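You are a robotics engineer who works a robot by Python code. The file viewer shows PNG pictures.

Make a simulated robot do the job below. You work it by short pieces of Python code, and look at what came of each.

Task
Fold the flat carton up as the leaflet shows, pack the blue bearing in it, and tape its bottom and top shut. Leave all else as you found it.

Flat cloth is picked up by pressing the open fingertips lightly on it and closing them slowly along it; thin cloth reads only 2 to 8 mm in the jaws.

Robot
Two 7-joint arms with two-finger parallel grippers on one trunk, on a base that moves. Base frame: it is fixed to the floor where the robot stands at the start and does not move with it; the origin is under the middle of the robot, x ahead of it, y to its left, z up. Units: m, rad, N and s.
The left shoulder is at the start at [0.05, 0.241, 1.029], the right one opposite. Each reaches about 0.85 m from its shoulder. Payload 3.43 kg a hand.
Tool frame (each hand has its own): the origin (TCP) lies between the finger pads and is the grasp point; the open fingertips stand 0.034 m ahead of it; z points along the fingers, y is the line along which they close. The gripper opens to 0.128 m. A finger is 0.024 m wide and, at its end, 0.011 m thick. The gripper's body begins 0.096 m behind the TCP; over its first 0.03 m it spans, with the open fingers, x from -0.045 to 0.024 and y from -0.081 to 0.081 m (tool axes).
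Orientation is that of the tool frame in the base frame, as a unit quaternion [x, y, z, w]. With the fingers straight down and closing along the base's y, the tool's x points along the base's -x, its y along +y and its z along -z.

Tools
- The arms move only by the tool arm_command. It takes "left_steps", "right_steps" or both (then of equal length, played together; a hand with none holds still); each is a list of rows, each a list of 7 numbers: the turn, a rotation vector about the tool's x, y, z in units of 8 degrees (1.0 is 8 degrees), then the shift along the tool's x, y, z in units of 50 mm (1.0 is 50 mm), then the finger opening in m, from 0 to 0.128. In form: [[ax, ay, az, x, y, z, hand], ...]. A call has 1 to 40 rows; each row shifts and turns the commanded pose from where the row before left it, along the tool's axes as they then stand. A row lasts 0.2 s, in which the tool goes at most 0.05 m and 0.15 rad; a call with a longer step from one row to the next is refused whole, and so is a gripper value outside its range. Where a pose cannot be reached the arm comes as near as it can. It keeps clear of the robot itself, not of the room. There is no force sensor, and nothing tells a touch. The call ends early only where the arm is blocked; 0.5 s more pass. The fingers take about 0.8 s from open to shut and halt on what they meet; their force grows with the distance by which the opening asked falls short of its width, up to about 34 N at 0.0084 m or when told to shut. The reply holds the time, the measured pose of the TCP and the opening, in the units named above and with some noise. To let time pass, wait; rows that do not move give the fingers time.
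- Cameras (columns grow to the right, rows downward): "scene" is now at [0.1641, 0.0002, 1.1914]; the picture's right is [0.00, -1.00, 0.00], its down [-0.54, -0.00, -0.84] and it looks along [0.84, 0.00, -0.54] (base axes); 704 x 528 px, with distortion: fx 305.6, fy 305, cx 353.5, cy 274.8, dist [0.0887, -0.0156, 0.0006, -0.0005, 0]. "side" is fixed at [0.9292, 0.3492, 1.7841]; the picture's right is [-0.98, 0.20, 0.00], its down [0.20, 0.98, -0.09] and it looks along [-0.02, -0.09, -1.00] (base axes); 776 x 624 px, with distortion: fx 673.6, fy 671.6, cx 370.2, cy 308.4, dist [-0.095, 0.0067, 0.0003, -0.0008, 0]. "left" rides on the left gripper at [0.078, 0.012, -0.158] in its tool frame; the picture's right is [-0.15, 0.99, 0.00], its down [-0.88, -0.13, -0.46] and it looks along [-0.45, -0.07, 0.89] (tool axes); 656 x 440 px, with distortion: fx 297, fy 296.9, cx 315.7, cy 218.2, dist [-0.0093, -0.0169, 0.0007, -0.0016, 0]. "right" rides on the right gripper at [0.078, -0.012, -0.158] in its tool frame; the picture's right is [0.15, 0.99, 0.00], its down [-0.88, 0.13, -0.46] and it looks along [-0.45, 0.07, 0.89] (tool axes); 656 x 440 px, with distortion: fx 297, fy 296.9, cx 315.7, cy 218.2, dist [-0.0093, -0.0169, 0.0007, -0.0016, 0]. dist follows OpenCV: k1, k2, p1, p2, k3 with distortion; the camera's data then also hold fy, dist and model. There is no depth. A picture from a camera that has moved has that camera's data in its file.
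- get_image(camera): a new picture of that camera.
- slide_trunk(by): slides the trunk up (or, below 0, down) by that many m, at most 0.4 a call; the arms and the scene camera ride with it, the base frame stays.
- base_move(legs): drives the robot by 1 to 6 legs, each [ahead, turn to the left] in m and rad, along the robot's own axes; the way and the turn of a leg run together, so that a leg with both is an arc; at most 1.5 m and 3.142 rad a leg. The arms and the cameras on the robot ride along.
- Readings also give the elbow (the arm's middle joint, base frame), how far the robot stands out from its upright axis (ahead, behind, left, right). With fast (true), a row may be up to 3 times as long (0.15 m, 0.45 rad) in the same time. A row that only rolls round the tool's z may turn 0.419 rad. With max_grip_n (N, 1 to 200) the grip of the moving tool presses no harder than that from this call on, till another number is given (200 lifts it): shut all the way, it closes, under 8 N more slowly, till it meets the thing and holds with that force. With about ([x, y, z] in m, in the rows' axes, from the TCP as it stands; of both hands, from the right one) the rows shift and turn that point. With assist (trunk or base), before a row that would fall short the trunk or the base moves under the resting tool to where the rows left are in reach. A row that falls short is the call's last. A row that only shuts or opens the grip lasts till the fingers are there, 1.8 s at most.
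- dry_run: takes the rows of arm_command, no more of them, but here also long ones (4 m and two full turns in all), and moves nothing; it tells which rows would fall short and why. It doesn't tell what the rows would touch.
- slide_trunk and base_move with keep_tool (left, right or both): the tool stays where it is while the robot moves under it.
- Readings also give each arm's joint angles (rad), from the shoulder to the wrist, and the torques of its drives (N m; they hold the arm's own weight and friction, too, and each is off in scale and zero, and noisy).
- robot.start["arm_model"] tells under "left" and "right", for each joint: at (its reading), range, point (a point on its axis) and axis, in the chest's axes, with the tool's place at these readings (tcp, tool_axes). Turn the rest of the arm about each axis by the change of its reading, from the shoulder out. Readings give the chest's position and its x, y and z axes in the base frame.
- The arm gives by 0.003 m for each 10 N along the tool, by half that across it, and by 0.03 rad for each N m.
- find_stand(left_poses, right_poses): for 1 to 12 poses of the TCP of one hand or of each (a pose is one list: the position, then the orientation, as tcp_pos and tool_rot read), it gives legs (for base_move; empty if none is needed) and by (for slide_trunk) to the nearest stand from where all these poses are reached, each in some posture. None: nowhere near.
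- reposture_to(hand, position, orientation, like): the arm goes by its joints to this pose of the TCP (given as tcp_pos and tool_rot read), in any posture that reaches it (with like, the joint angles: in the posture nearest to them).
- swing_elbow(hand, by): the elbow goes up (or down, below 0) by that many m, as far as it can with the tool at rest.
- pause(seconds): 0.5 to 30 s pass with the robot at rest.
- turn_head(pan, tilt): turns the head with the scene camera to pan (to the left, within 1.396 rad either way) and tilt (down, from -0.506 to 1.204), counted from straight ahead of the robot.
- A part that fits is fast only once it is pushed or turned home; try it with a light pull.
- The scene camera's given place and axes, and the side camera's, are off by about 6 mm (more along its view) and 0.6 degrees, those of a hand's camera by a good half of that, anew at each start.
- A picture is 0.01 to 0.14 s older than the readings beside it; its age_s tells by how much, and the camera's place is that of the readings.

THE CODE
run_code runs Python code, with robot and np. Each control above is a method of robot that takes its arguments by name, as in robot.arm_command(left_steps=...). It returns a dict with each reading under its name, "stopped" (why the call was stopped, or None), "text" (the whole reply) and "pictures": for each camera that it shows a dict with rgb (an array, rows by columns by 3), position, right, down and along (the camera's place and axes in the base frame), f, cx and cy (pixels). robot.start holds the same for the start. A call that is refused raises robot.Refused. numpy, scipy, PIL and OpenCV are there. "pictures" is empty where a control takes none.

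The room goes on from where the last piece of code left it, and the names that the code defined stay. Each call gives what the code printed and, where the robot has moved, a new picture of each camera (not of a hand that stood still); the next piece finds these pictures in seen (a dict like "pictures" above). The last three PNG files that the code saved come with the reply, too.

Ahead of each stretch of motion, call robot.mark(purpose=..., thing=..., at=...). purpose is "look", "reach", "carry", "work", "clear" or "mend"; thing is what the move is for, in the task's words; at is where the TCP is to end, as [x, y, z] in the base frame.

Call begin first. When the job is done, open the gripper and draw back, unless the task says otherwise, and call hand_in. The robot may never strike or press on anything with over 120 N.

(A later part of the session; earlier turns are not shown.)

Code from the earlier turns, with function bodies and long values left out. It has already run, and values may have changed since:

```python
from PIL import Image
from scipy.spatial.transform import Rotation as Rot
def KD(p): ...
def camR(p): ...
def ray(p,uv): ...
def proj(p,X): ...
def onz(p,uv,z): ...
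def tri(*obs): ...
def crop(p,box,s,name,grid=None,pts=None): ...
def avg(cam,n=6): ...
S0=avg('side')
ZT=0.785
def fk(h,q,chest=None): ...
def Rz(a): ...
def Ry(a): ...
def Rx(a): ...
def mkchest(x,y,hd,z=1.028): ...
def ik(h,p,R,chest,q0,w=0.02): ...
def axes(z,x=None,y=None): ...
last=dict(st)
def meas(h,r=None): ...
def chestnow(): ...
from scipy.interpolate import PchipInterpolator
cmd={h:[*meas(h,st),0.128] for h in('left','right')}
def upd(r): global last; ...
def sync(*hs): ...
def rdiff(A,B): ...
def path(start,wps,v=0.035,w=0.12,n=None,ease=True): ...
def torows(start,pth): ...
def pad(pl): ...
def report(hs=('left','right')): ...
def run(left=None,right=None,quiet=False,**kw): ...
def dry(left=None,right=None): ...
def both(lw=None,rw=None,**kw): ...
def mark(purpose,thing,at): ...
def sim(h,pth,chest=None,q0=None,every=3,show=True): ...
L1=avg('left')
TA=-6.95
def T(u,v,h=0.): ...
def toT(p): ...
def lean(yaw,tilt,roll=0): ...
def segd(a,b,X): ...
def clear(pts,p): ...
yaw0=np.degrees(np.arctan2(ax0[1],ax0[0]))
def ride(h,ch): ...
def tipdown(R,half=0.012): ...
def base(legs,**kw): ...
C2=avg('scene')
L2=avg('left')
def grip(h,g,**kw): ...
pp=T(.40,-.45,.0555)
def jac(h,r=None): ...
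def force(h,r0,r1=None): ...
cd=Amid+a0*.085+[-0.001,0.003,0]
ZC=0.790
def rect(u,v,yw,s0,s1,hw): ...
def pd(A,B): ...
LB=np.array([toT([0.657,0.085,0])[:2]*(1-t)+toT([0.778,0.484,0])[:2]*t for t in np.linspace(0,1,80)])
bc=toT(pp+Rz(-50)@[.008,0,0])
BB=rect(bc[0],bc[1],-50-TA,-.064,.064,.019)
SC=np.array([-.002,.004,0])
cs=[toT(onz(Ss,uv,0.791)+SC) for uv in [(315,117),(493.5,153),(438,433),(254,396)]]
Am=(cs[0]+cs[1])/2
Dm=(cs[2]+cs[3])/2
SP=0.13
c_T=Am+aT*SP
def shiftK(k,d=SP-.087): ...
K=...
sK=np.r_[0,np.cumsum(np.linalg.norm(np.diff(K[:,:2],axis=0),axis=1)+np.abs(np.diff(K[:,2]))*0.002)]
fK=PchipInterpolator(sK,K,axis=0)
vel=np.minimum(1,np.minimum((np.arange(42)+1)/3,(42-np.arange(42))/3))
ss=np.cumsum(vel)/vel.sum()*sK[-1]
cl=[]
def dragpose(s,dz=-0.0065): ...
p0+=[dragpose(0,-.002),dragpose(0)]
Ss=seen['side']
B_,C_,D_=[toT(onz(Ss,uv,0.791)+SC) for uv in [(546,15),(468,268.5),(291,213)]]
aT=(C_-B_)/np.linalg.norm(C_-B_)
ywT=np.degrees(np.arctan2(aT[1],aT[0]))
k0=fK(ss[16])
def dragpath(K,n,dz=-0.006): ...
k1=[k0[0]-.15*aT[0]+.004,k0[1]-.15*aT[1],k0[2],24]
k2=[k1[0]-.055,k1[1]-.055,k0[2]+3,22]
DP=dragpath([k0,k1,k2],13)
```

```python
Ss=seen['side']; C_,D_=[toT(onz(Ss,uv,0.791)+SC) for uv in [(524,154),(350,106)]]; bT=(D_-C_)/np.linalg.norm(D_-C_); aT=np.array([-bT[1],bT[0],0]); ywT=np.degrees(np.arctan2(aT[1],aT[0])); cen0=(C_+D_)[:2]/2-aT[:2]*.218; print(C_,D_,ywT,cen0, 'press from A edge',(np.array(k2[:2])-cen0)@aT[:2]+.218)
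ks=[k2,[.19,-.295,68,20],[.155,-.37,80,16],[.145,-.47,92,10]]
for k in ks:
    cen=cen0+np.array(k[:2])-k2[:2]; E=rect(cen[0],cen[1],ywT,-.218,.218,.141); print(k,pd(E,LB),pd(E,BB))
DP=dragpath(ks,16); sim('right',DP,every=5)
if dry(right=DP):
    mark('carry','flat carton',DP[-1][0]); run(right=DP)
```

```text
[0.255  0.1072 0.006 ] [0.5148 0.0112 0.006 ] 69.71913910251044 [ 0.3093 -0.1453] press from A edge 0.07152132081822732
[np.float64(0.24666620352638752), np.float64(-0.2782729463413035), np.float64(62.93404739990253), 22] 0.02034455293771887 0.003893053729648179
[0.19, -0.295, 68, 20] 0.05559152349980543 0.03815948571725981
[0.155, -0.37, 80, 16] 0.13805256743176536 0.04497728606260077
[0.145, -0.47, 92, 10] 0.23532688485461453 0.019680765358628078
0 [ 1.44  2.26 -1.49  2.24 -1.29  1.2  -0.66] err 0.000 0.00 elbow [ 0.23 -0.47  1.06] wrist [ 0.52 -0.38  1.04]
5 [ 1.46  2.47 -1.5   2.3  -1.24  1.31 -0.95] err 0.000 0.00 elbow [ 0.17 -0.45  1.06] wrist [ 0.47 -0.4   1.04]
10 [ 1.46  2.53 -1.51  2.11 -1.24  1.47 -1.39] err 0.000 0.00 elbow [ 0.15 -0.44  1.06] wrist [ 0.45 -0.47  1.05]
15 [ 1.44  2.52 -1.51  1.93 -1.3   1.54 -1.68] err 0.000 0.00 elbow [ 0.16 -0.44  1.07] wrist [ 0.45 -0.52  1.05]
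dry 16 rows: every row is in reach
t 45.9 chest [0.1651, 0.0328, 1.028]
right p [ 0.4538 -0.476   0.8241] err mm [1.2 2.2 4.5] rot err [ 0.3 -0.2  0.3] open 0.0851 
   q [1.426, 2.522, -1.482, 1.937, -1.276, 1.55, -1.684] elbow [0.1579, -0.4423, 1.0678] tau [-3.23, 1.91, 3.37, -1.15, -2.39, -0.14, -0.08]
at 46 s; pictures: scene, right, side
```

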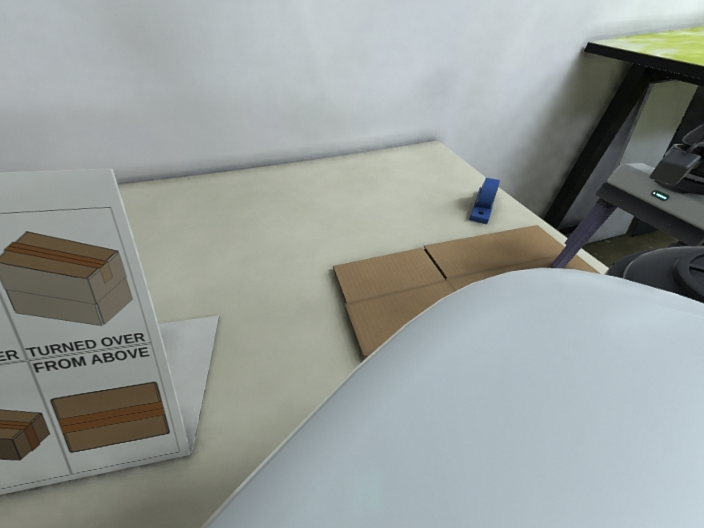

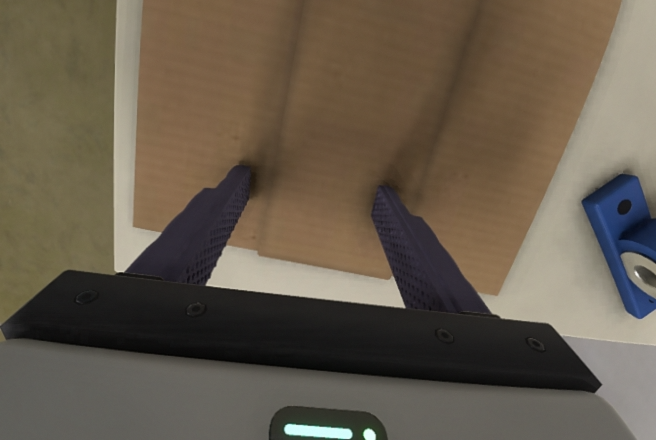

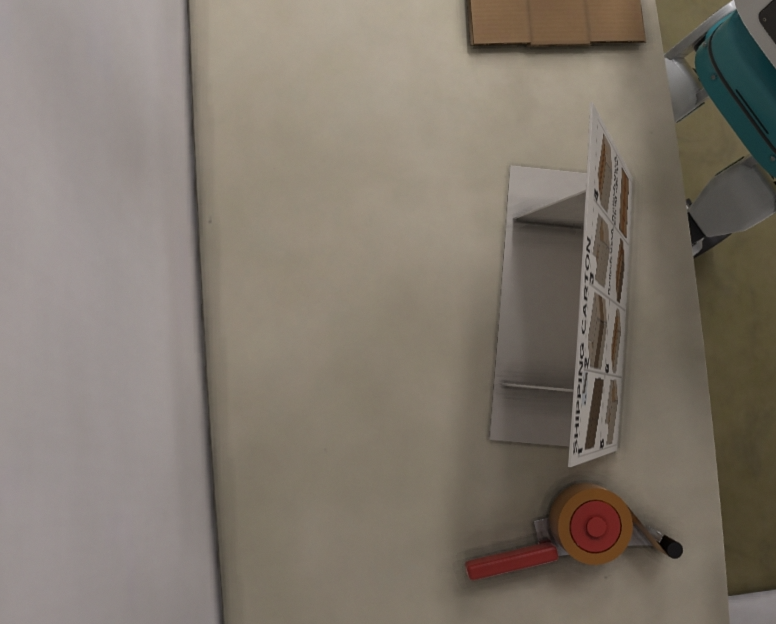

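```python
S3=avg('side');R3=avg('right')
d=np.abs(S3['rgb'].astype(int)-S0['rgb'].astype(int)).sum(2); Image.fromarray(np.clip(d*3,0,255).astype(np.uint8)).resize((1164,936)).save('a.png')
print('D,C',[toT(onz(S3,uv,0.791)+SC) for uv in [(470,44),(645,41)]])
print('B,A,a2,a1',[toT(onz(R3,uv,0.79)) for uv in [(133,227),(498,295),(258,256),(389,278)]])
print('table',[toT(onz(R3,uv,0.783)) for uv in [(114,270),(117,0),(566,338),(655,345)]])
print('bearing',[toT(onz(R3,uv,0.798)) for uv in [(625,207)]])
crop(S3,(450,0,670,60),6,'b.png',10)
```

```text
D,C [array([ 0.3199, -0.0775,  0.006 ]), array([ 0.0382, -0.0677,  0.006 ])]
B,A,a2,a1 [array([ 0.0216, -0.5033,  0.005 ]), array([ 0.3047, -0.5119,  0.005 ]), array([ 0.1119, -0.5104,  0.005 ]), array([ 0.2132, -0.5117,  0.005 ])]
table [array([ 0.0038, -0.5443, -0.002 ]), array([ 0.0044, -0.3604, -0.002 ]), array([ 0.3913, -0.5471, -0.002 ]), array([ 0.497 , -0.5444, -0.002 ])]
bearing [array([ 0.3699, -0.4236,  0.013 ])]
at 46 s; pictures: a.png, b.png
```

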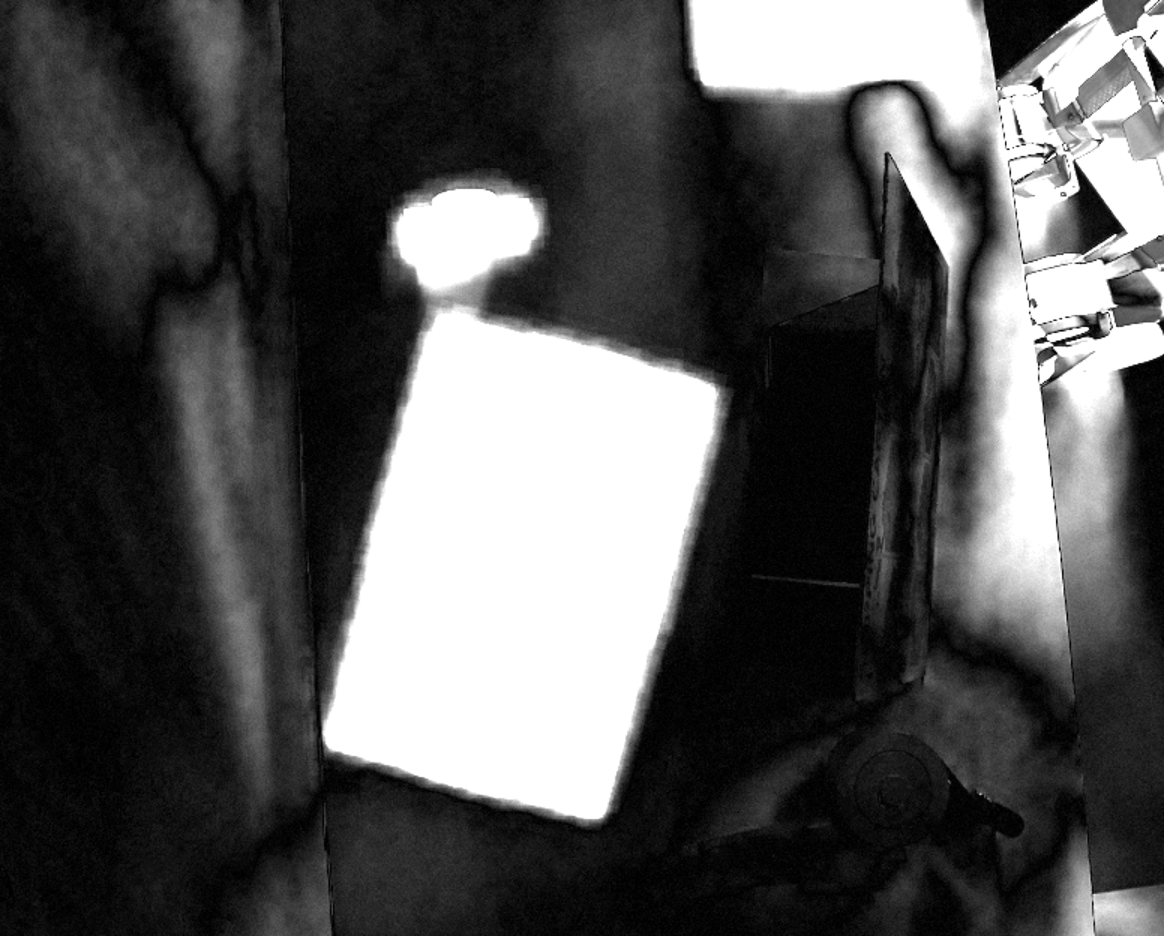

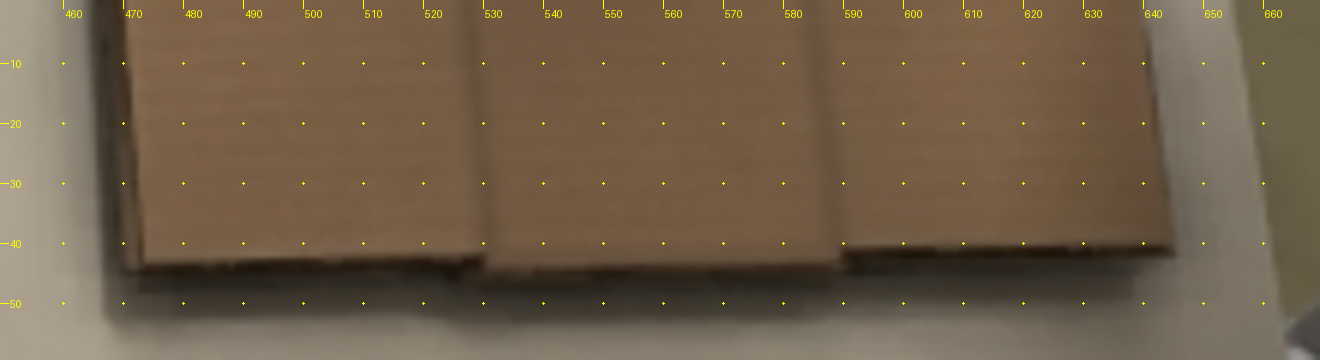

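```python
ch=mkchest(0.165,0.032,-38,1.128)
pg=np.array([0.757,0.6555,ZT+0.042]); Rg=lean(0.5,22,0)
s0=[cmd['left'][0]+[0,0,.1],cmd['left'][1],0.07]; print(s0[0])
q=last['left_joint angles']
for hd in (10,-5,-20,-38):
    q,e,er=ik('left',s0[0],s0[1],mkchest(0.165,0.032,hd,1.128),q); print(hd,np.round(q,2),e)
pth=path(s0,[(pg-Rg[:,2]*.11,Rg),(pg,Rg)]); o=sim('left',pth,ch,q); print(min(clear(x[1],p[0]) for x,p in zip(o,pth)))
DP=dragpath([[.145,-.47,92,10],[.145,-.525,92,10]],5,dz=-.007); dry(right=DP)
```

```text
[0.3482 0.5746 1.1289]
10 [ 1.79  1.84 -0.9   2.07  1.76 -1.98  0.46] 3.855692428748405e-05
-5 [ 1.69  2.32 -0.75  2.08  1.85 -1.98  0.3 ] 9.746601485267417e-06
-20 [ 1.65  2.54 -0.75  1.91  1.77 -1.98  0.16] 0.06389828126900618
-38 [ 0.82  2.54 -2.06  0.47  2.83 -1.98 -1.07] 0.12182017434389172
0 [ 0.82  2.54 -2.02  0.48  2.83 -1.98 -1.05] err 0.115 0.46 elbow [0.33 0.46 1.29] wrist [0.35 0.75 1.36]
1 [ 0.82  2.54 -1.92  0.51  2.83 -1.98 -1.01] err 0.097 0.46 elbow [0.33 0.45 1.29] wrist [0.37 0.74 1.36]
2 [ 0.77  2.54 -1.84  0.64  2.83 -1.88 -0.94] err 0.080 0.44 elbow [0.33 0.45 1.3 ] wrist [0.41 0.73 1.35]
3 [ 0.72  2.54 -1.78  0.79  2.83 -1.72 -0.88] err 0.068 0.39 elbow [0.34 0.44 1.31] wrist [0.46 0.72 1.34]
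4 [ 0.68  2.54 -1.74  0.92  2.83 -1.57 -0.84] err 0.056 0.33 elbow [0.35 0.44 1.31] wrist [0.49 0.71 1.32]
5 [ 0.66  2.54 -1.71  1.03  2.83 -1.42 -0.81] err 0.045 0.26 elbow [0.35 0.44 1.32] wrist [0.51 0.69 1.3 ]
6 [ 0.64  2.54 -1.69  1.13  2.83 -1.26 -0.8 ] err 0.033 0.19 elbow [0.35 0.43 1.32] wrist [0.53 0.67 1.28]
7 [ 0.63  2.54 -1.69  1.22  2.83 -1.11 -0.79] err 0.021 0.12 elbow [0.36 0.43 1.32] wrist [0.54 0.66 1.26]
8 [ 0.63  2.54 -1.69  1.32  2.83 -0.96 -0.79] err 0.009 0.04 elbow [0.36 0.43 1.32] wrist [0.55 0.64 1.24]
9 [ 0.64  2.5  -1.69  1.34  2.82 -0.87 -0.8 ] err 0.000 0.00 elbow [0.36 0.44 1.32] wrist [0.56 0.64 1.22]
12 [ 0.7   2.23 -1.71  1.12  2.8  -0.87 -0.86] err 0.000 0.00 elbow [0.42 0.46 1.26] wrist [0.63 0.65 1.15]
15 [ 0.86  1.98 -1.89  0.93  2.83 -0.78 -0.9 ] err 0.000 0.00 elbow [0.47 0.47 1.19] wrist [0.67 0.65 1.06]
16 [ 0.91  1.95 -1.94  0.9   2.83 -0.78 -0.9 ] err 0.000 0.00 elbow [0.47 0.47 1.18] wrist [0.67 0.65 1.05]
0.144
dry 5 rows: every row is in reach
at 46 s; pictures: scene, side
```

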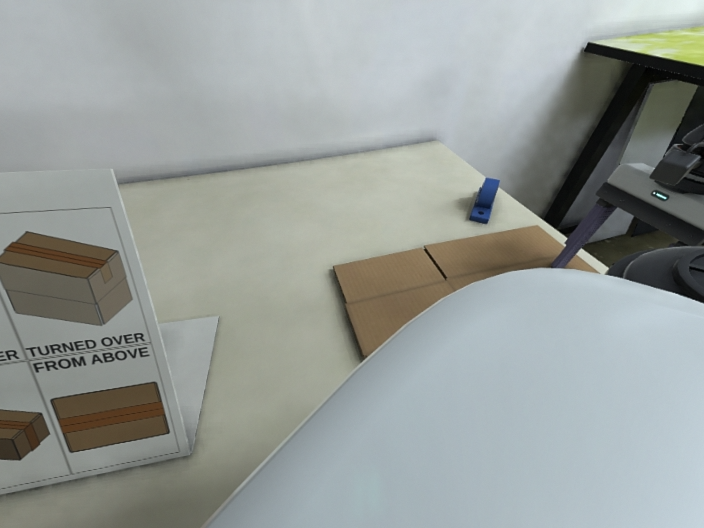

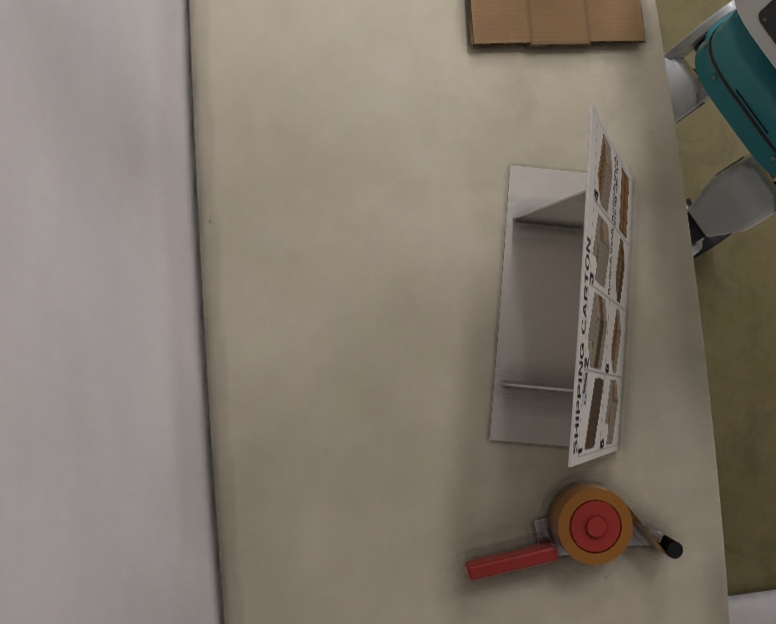

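```python
def trunk(by,**kw):
    r=upd(robot.slide_trunk(by=float(by),**kw)); sync(); print('trunk',r['chest position'],r['trunk travel left (down, up)'],r['stopped']); return r
mark('carry','flat carton',DP[-1][0]); run(right=DP)
mark('clear','flat carton',DP[-1][0]+[0,0,.1]); trunk(0.10); report()
ppre=np.array([0.62,0.665,1.02]); Rpre=lean(3,35,180)
qf,e,er=ik('left',ppre,Rpre,chestnow(),[1.8,1.2,-1.3,1.1,-1.5,1.4,0.3]); print(np.round(qf,2),e)
q0=np.array(last['left_joint angles'])
for t in np.linspace(0,1,7):
    p,R,pts=fk('left',q0*(1-t)+qf*t,chestnow()); print(np.round(p,2),clear(pts,p+R[:,2]*.034))
q=qf
for hd in (10,-5,-15,-25):
    q,e,er=ik('left',ppre,Rpre,mkchest(0.165,0.032,hd,1.128),q); print(hd,np.round(q,2),round(e,3))
Rg=lean(0.5,22,180); pth=path([ppre,Rpre,.07],[(pg-Rg[:,2]*.09,Rg),(pg,Rg)]); o=sim('left',pth,mkchest(0.165,0.032,-25,1.128),q); print(min(clear(x[1],p[0]) for x,p in zip(o,pth)))
```

```text
t 47.3 chest [0.1646, 0.0335, 1.0305]
right p [ 0.4481 -0.5296  0.8252] err mm [2.2 3.2 6.6] rot err [ 0.5 -0.2  0.5] open 0.0851 
   q [1.45, 2.477, -1.506, 1.723, -1.3, 1.595, -1.848] elbow [0.1714, -0.4516, 1.0594] tau [-3.62, 1.03, 4.18, -1.49, -2.18, -0.76, -0.01]
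trunk [0.1654, 0.0324, 1.1288] [-0.3, 0.101] None
left p [0.3495 0.5743 1.129 ] err mm [0. 0. 0.] rot err [0. 0. 0.] open 0.0697 
   q [2.152, 1.51, -1.395, 1.984, 1.714, -1.862, 0.501] elbow [0.0251, 0.5709, 1.1523] tau [3.98, -5.2, 5.05, -1.65, -0.27, 0.34, 0.0]
right p [ 0.4468 -0.5326  0.9184] err mm [0. 0. 0.] rot err [0. 0. 0.] open 0.0852 
   q [1.443, 2.478, -1.513, 1.724, -1.307, 1.587, -1.847] elbow [0.168, -0.4479, 1.1572] tau [-3.51, 1.19, 8.52, -0.01, 0.44, 0.14, -0.08]
[ 1.63  0.96 -1.37  1.13 -1.54  1.21 -0.18] 9.671785575529162e-06
[0.35 0.58 1.13] 0.357
[0.46 0.69 1.23] 0.372
[0.52 0.74 1.35] 0.451
[0.57 0.69 1.42] 0.445
[0.64 0.62 1.36] 0.354
[0.68 0.6  1.19] 0.173
[0.62 0.66 1.02] 0.167
10 [ 1.62  1.36 -1.36  1.36 -1.54  1.23 -0.13] 0.0
-5 [ 1.65  1.81 -1.35  1.52 -1.51  1.26 -0.16] 0.0
-15 [ 1.68  2.08 -1.34  1.55 -1.49  1.3  -0.23] 0.0
-25 [ 1.7   2.33 -1.29  1.52 -1.48  1.36 -0.33] 0.0
0 [ 1.69  2.3  -1.31  1.5  -1.49  1.35 -0.33] err 0.000 0.00 elbow [0.24 0.53 1.11] wrist [0.5  0.66 1.21]
3 [ 1.66  2.05 -1.49  1.29 -1.52  1.28 -0.31] err 0.000 0.00 elbow [0.32 0.54 1.12] wrist [0.59 0.65 1.16]
6 [ 1.66  1.84 -1.78  1.04 -1.39  1.1  -0.39] err 0.000 0.00 elbow [0.38 0.53 1.12] wrist [0.66 0.65 1.08]
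8 [ 1.67  1.76 -1.96  0.95 -1.24  0.97 -0.45] err 0.000 0.00 elbow [0.41 0.53 1.12] wrist [0.67 0.65 1.05]
0.146
at 49 s; pictures: scene, right, left, side
```

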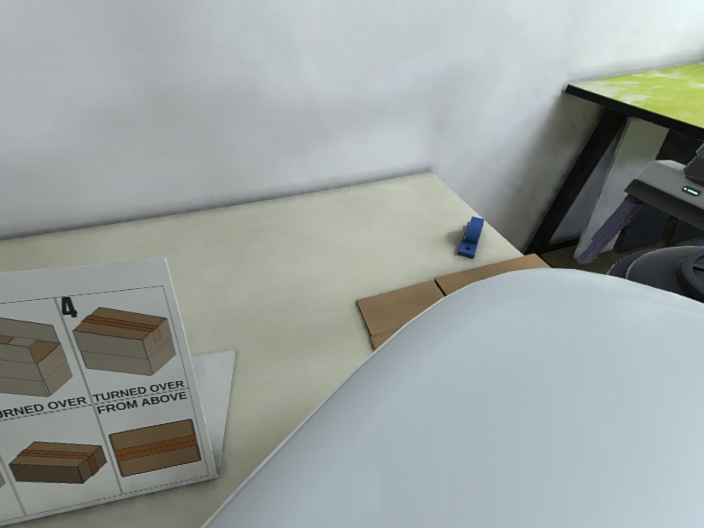

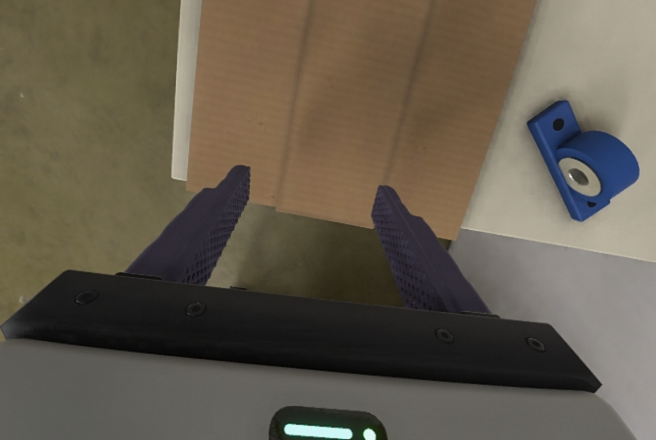

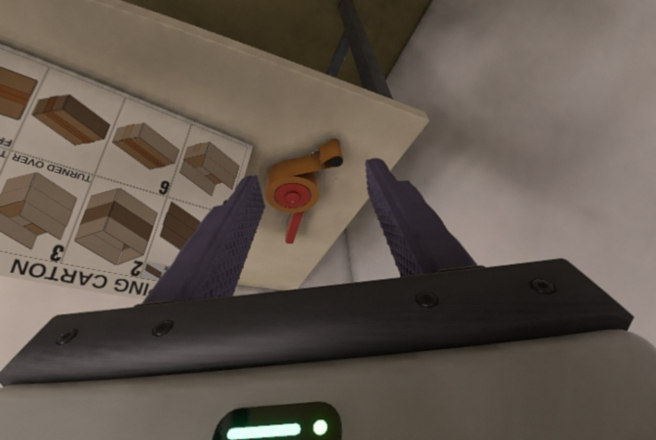

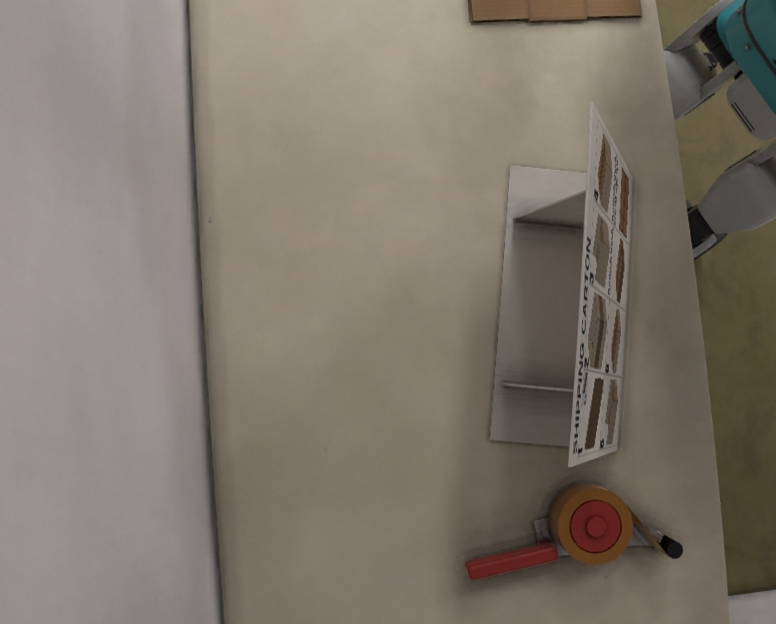

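```python
def repost(h,p,R,like=None):
    kw={} if like is None else dict(like=[float(x) for x in like])
    r=upd(robot.reposture_to(hand=h,position=[float(x) for x in p],orientation=[float(x) for x in Rot.from_matrix(R).as_quat()],**kw)); print('repost stopped',r['stopped'],'t',r['t']); cmd[h][0]=np.array(p,float);cmd[h][1]=R; report([h]); sync(h); return r
mark('reach','tape gun',ppre)
try:
    repost('left',ppre,Rpre,qf)
except robot.Refused as e: print('refused',e)
```

```text
repost stopped None t 53.9
left p [0.6203 0.6663 1.0191] err mm [ 0.3  1.3 -0.9] rot err [-0.2  0.2  0.3] open 0.0697 
   q [1.648, 0.951, -1.401, 1.117, -1.524, 1.201, -0.182] elbow [0.2104, 0.5709, 1.1463] tau [9.9, 0.14, 5.76, 0.13, -0.04, -0.69, 0.01]
at 54 s; pictures: scene, left, side
```

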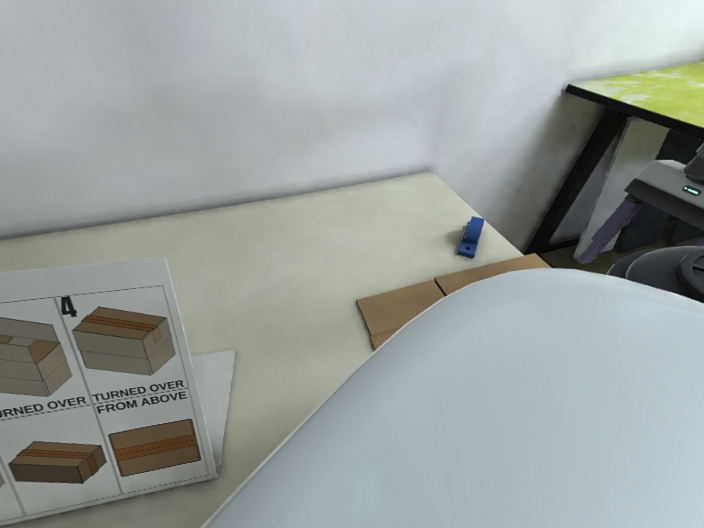

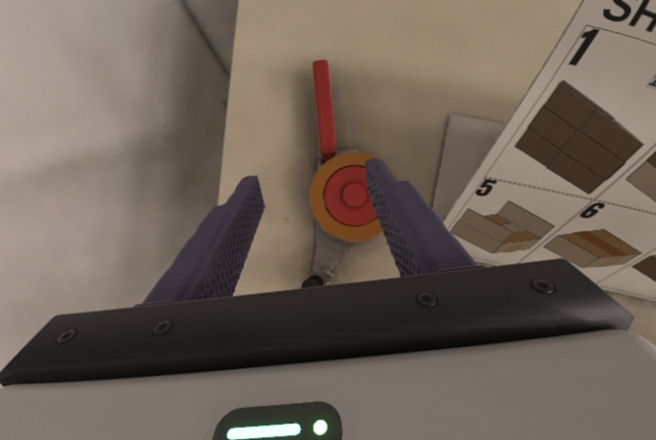

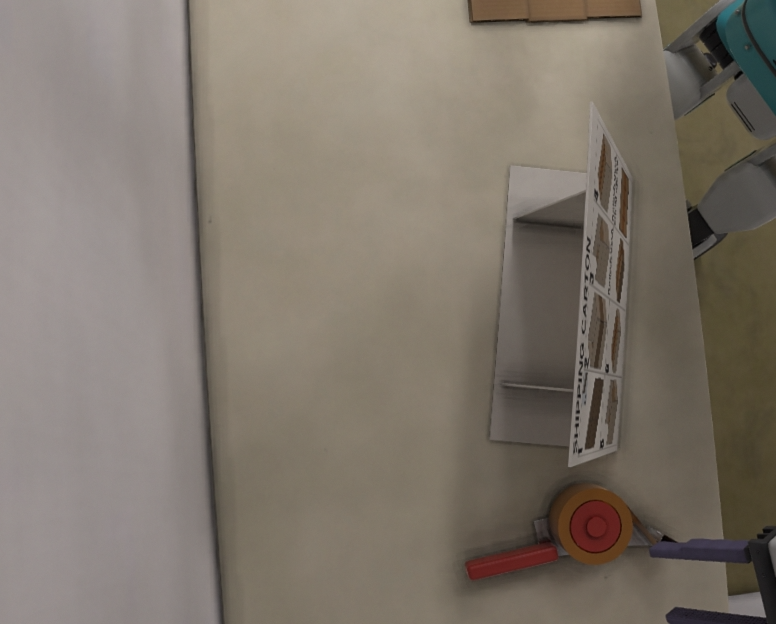

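```python
L4=avg('left'); crop(L4,(280,45,400,300),5,'a.png',10)
r=base([[0,np.radians(-26)-last['robot x, y, heading'][2]]],keep_tool='both'); report()
Rg=lean(0.5,20,180); ph=pg-Rg[:,2]*.09
pth=path(cmd['left'],[(ph,Rg,0.06)])
mark('reach','tape gun',ph)
if dry(left=pth):
    run(left=pth); L5=avg('left'); crop(L5,(230,50,430,300),5,'b.png',10)
```

```text
base [0.1636, 0.0339, -0.465] T [-0.204   0.0093] hd -19.7 stopped None chest [0.1636, 0.0323, 1.1287]
left p [0.6291 0.6568 1.0191] err mm [0. 0. 0.] rot err [0. 0. 0.] open 0.0697 
   q [1.66, 2.356, -1.299, 1.518, -1.449, 1.325, -0.347] elbow [0.2402, 0.5248, 1.1176] tau [-3.92, -1.11, 7.16, 0.31, 0.28, -0.56, -0.02]
right p [ 0.437  -0.5379  0.9179] err mm [0. 0. 0.] rot err [0. 0. 0.] open 0.0852 
   q [1.454, 1.025, -1.328, 1.354, -1.491, 1.705, -1.599] elbow [0.142, -0.5144, 1.1131] tau [9.12, 0.17, 8.05, 0.68, 0.31, 0.03, -0.03]
dry 6 rows: every row is in reach
t 63.5 chest [0.1641, 0.0314, 1.1268]
left p [0.7246 0.6561 0.9123] err mm [-1.6  0.9  0.7] rot err [ 0.1  0.3 -0. ] open 0.0597 
   q [1.566, 1.927, -1.543, 1.098, -1.459, 1.269, -0.372] elbow [0.3716, 0.5327, 1.1296] tau [-0.77, 1.78, 6.56, 0.05, 0.01, -0.47, -0.01]
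at 63 s; pictures: scene, right, left, side, a.png, b.png
```

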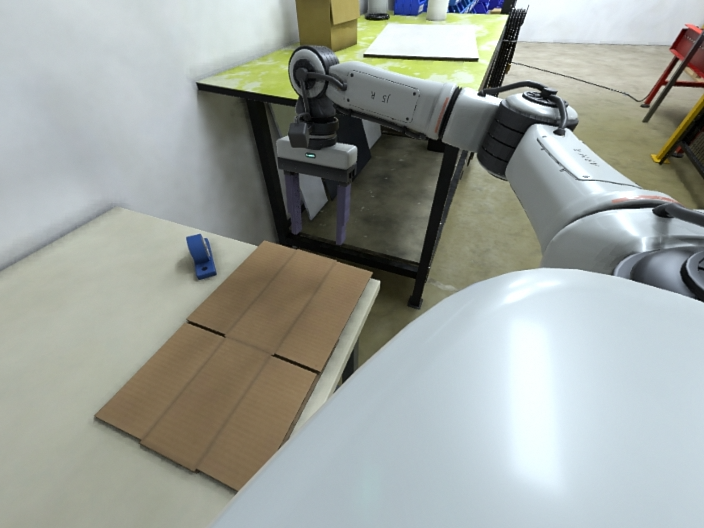

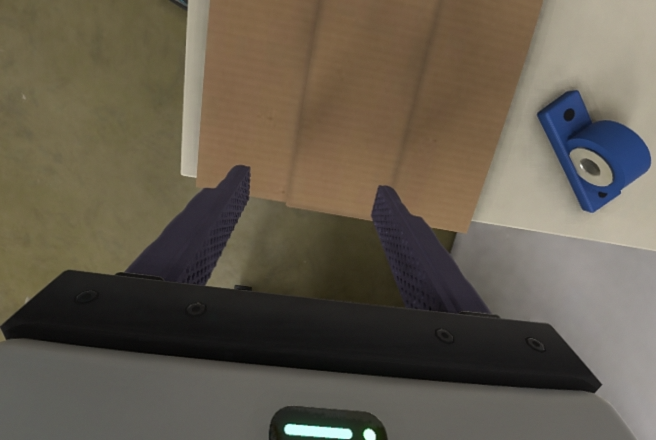

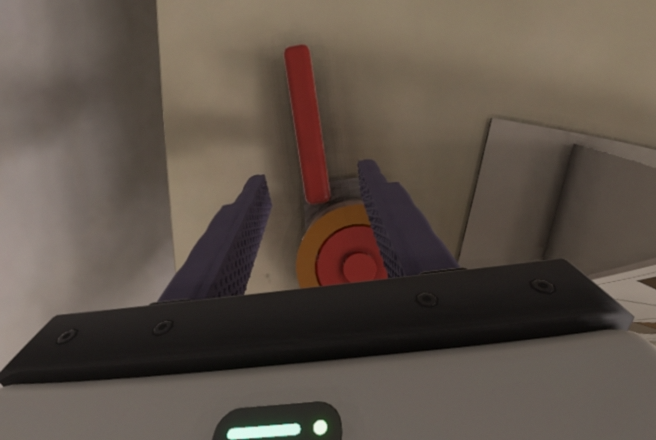

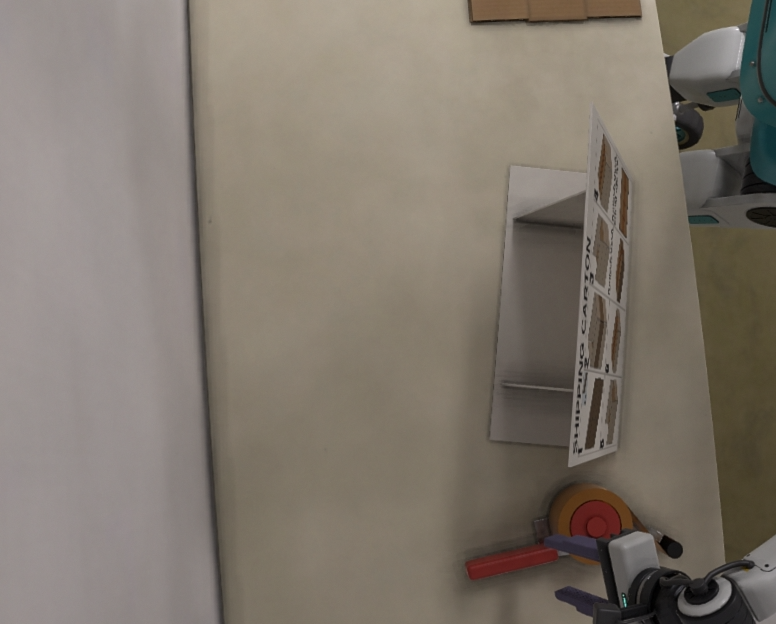

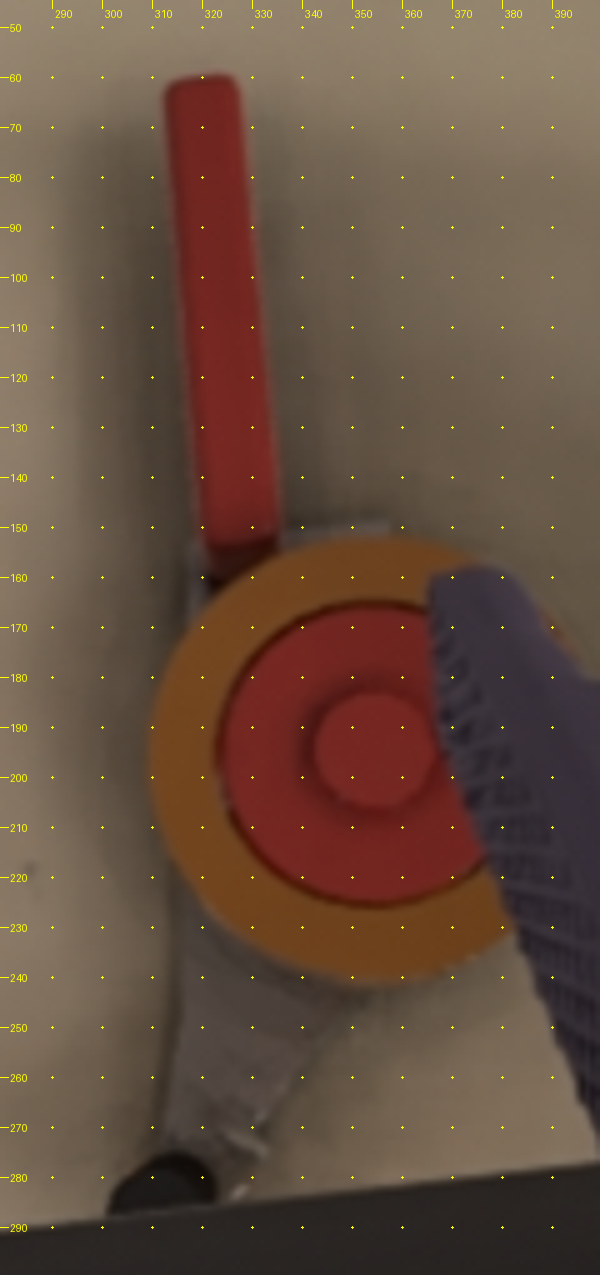

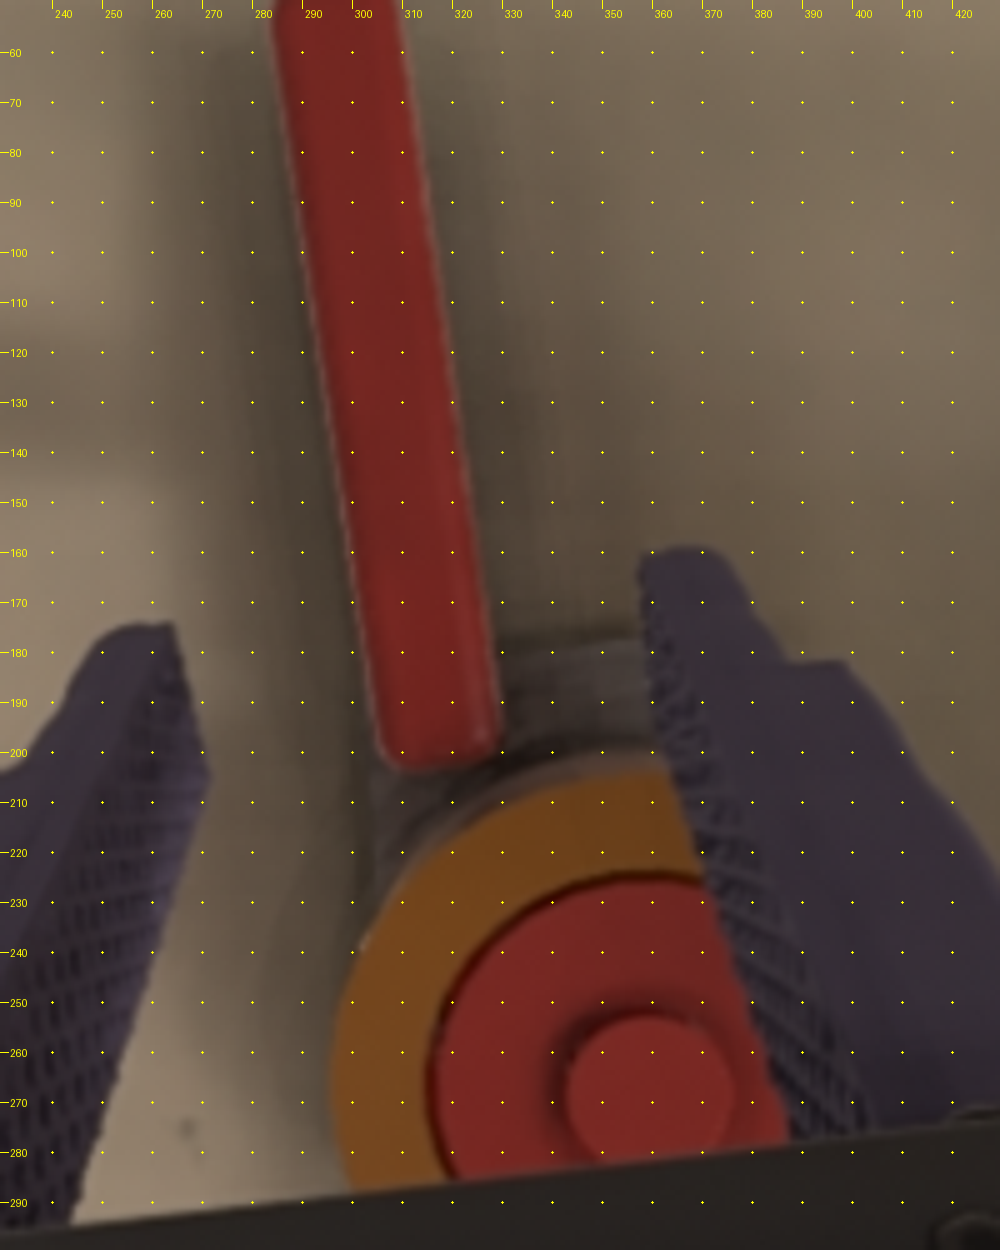

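```python
print('handle far',tri((L4,(319.8,60.5)),(L5,(296.5,46.5))), tri((L4,(319.8,60.5)),(L5,(296.5,46.5)),(S0,(469,573))))
print('handle near',tri((L4,(328,152.5)),(L5,(317.5,202))), tri((L4,(328,152.5)),(L5,(317.5,202)),(S0,(556.5,552.5))))
print('knob',tri((L4,(354.3,194.5)),(L5,(359.5,269))),tri((L4,(354.3,194.5)),(L5,(359.5,269)),(C2,(176.5,279.5)),(L2,(292.5,237))))
print('roller top',tri((L1,(506.5,154)),(C2,(101.5,304.7)),(L4,(312,286))),tri((L1,(506.5,154)),(C2,(101.5,304.7)),(L4,(312,286)),(S0,(674.3,550))))
print('blade tip top',tri((L1,(485.5,163)),(C2,(117.7,304.3))),tri((L1,(485.5,163)),(C2,(117.7,304.3)),(S0,(664,534.5))))
print('blade tip bot',tri((L1,(473.5,143)),(C2,(128,323.5))))
print('speck',tri((L4,(285.5,218.5)),(L5,(267,275)),(L1,(493.7,171))),tri((L4,(285.5,218.5)),(L5,(267,275)),(L1,(493.7,171)),(S0,(605,577))))
for nm,uv in dict(knob=(596,526),roller=(674.3,550),blade=(664,534.5),blade0=(659,542),h0=(556.5,552.5),h1=(469,573),roll=(595,526)).items(): print(nm,onz(S0,uv,0.838))
print(onz(L4,(327,284),.838),onz(L4,(325,272),.79),onz(L4,(333,276),.79))
```

```text
handle far (array([0.8599, 0.6591, 0.8231]), [0.0001, 0.0001]) (array([0.8523, 0.6566, 0.8341]), [0.0023, 0.0031, 0.0046])
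handle near (array([0.7269, 0.6577, 0.8275]), [0.0007, 0.0007]) (array([0.7254, 0.656 , 0.8279]), [0.0016, 0.0028, 0.0043])
knob (array([0.6664, 0.6291, 0.8415]), [0.0002, 0.0002]) (array([0.6649, 0.6287, 0.8347]), [0.0029, 0.0006, 0.0056, 0.0071])
roller top (array([0.5582, 0.6924, 0.8282]), [0.009, 0.0066, 0.0052]) (array([0.5568, 0.69  , 0.8297]), [0.0096, 0.0069, 0.0045, 0.0034])
blade tip top (array([0.5745, 0.6766, 0.8221]), [0.0061, 0.0061]) (array([0.5663, 0.6649, 0.8308]), [0.0073, 0.0074, 0.0033])
blade tip bot (array([0.5742, 0.6767, 0.7749]), [0.0062, 0.0062])
speck (array([0.6492, 0.7302, 0.7667]), [0.0058, 0.0018, 0.0052]) (array([0.6477, 0.7282, 0.768 ]), [0.0063, 0.0009, 0.0059, 0.005])
knob [0.6625 0.6255 0.838 ]
roller [0.5587 0.6839 0.838 ]
blade [0.5689 0.6591 0.838 ]
blade0 [0.5783 0.6677 0.838 ]
h0 [0.7249 0.6494 0.838 ]
h1 [0.8504 0.6511 0.838 ]
roll [0.6639 0.6252 0.838 ]
[0.5627 0.6689 0.838 ] [0.5745 0.6729 0.79  ] [0.5686 0.6625 0.79  ]
at 63 s; pictures: none, as the robot has not moved
```

```python
pg=np.array([0.750,0.6572,0.8255]); Rg=lean(0.7,20,180)
pth=path(cmd['left'],[(pg,Rg,0.045)],v=.025)
mark('reach','tape gun',pg); run(left=pth); rg0=grip('left',0.0)
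GUN_PICK=meas('left'); L6=avg('left',3)
mark('carry','tape gun',pg+[-.04,0,.08])
run(left=path(cmd['left'],[(pg+[-.005,0,.03],),(pg+[-.04,0.0,.08],)],v=.025)); print(force('left',rg0))
L7=avg('left',3); crop(np.hstack([L6['rgb'][:300,200:450],L7['rgb'][:300,200:450]]),(0,0,500,300),3,'a.png')
```

```text
t 65.1 chest [0.1641, 0.0313, 1.1268]
left p [0.7494 0.6576 0.8251] err mm [-0.6  0.4 -0.4] rot err [0.1 0.1 0. ] open 0.0462 
   q [1.583, 1.794, -1.902, 0.934, -1.22, 0.998, -0.469] elbow [0.4128, 0.5234, 1.1219] tau [0.49, 0.9, 4.97, -1.25, 0.16, -0.43, -0.04]
t 66.0 chest [0.1642, 0.0314, 1.1268]
left p [0.7495 0.6574 0.8249] err mm [-0.5  0.2 -0.6] rot err [0.1 0.1 0. ] open 0.0218 
   q [1.583, 1.794, -1.902, 0.932, -1.218, 0.998, -0.469] elbow [0.4128, 0.5234, 1.1219] tau [0.7, 0.76, 4.57, -0.99, 0.05, -0.29, 0.0]
t 67.8 chest [0.1634, 0.0313, 1.1322]
left p [0.7119 0.6558 0.9057] err mm [ 1.9 -1.4  0.2] rot err [0.1 0.1 0. ] open 0.0218 
   q [1.599, 1.981, -1.59, 1.162, -1.466, 1.244, -0.358] elbow [0.3549, 0.5337, 1.1263] tau [-0.74, 0.7, 7.76, -0.32, 0.33, -0.29, 0.03]
[ 2.3062  1.3926 -7.5235]
at 68 s; pictures: scene, left, side, a.png
```

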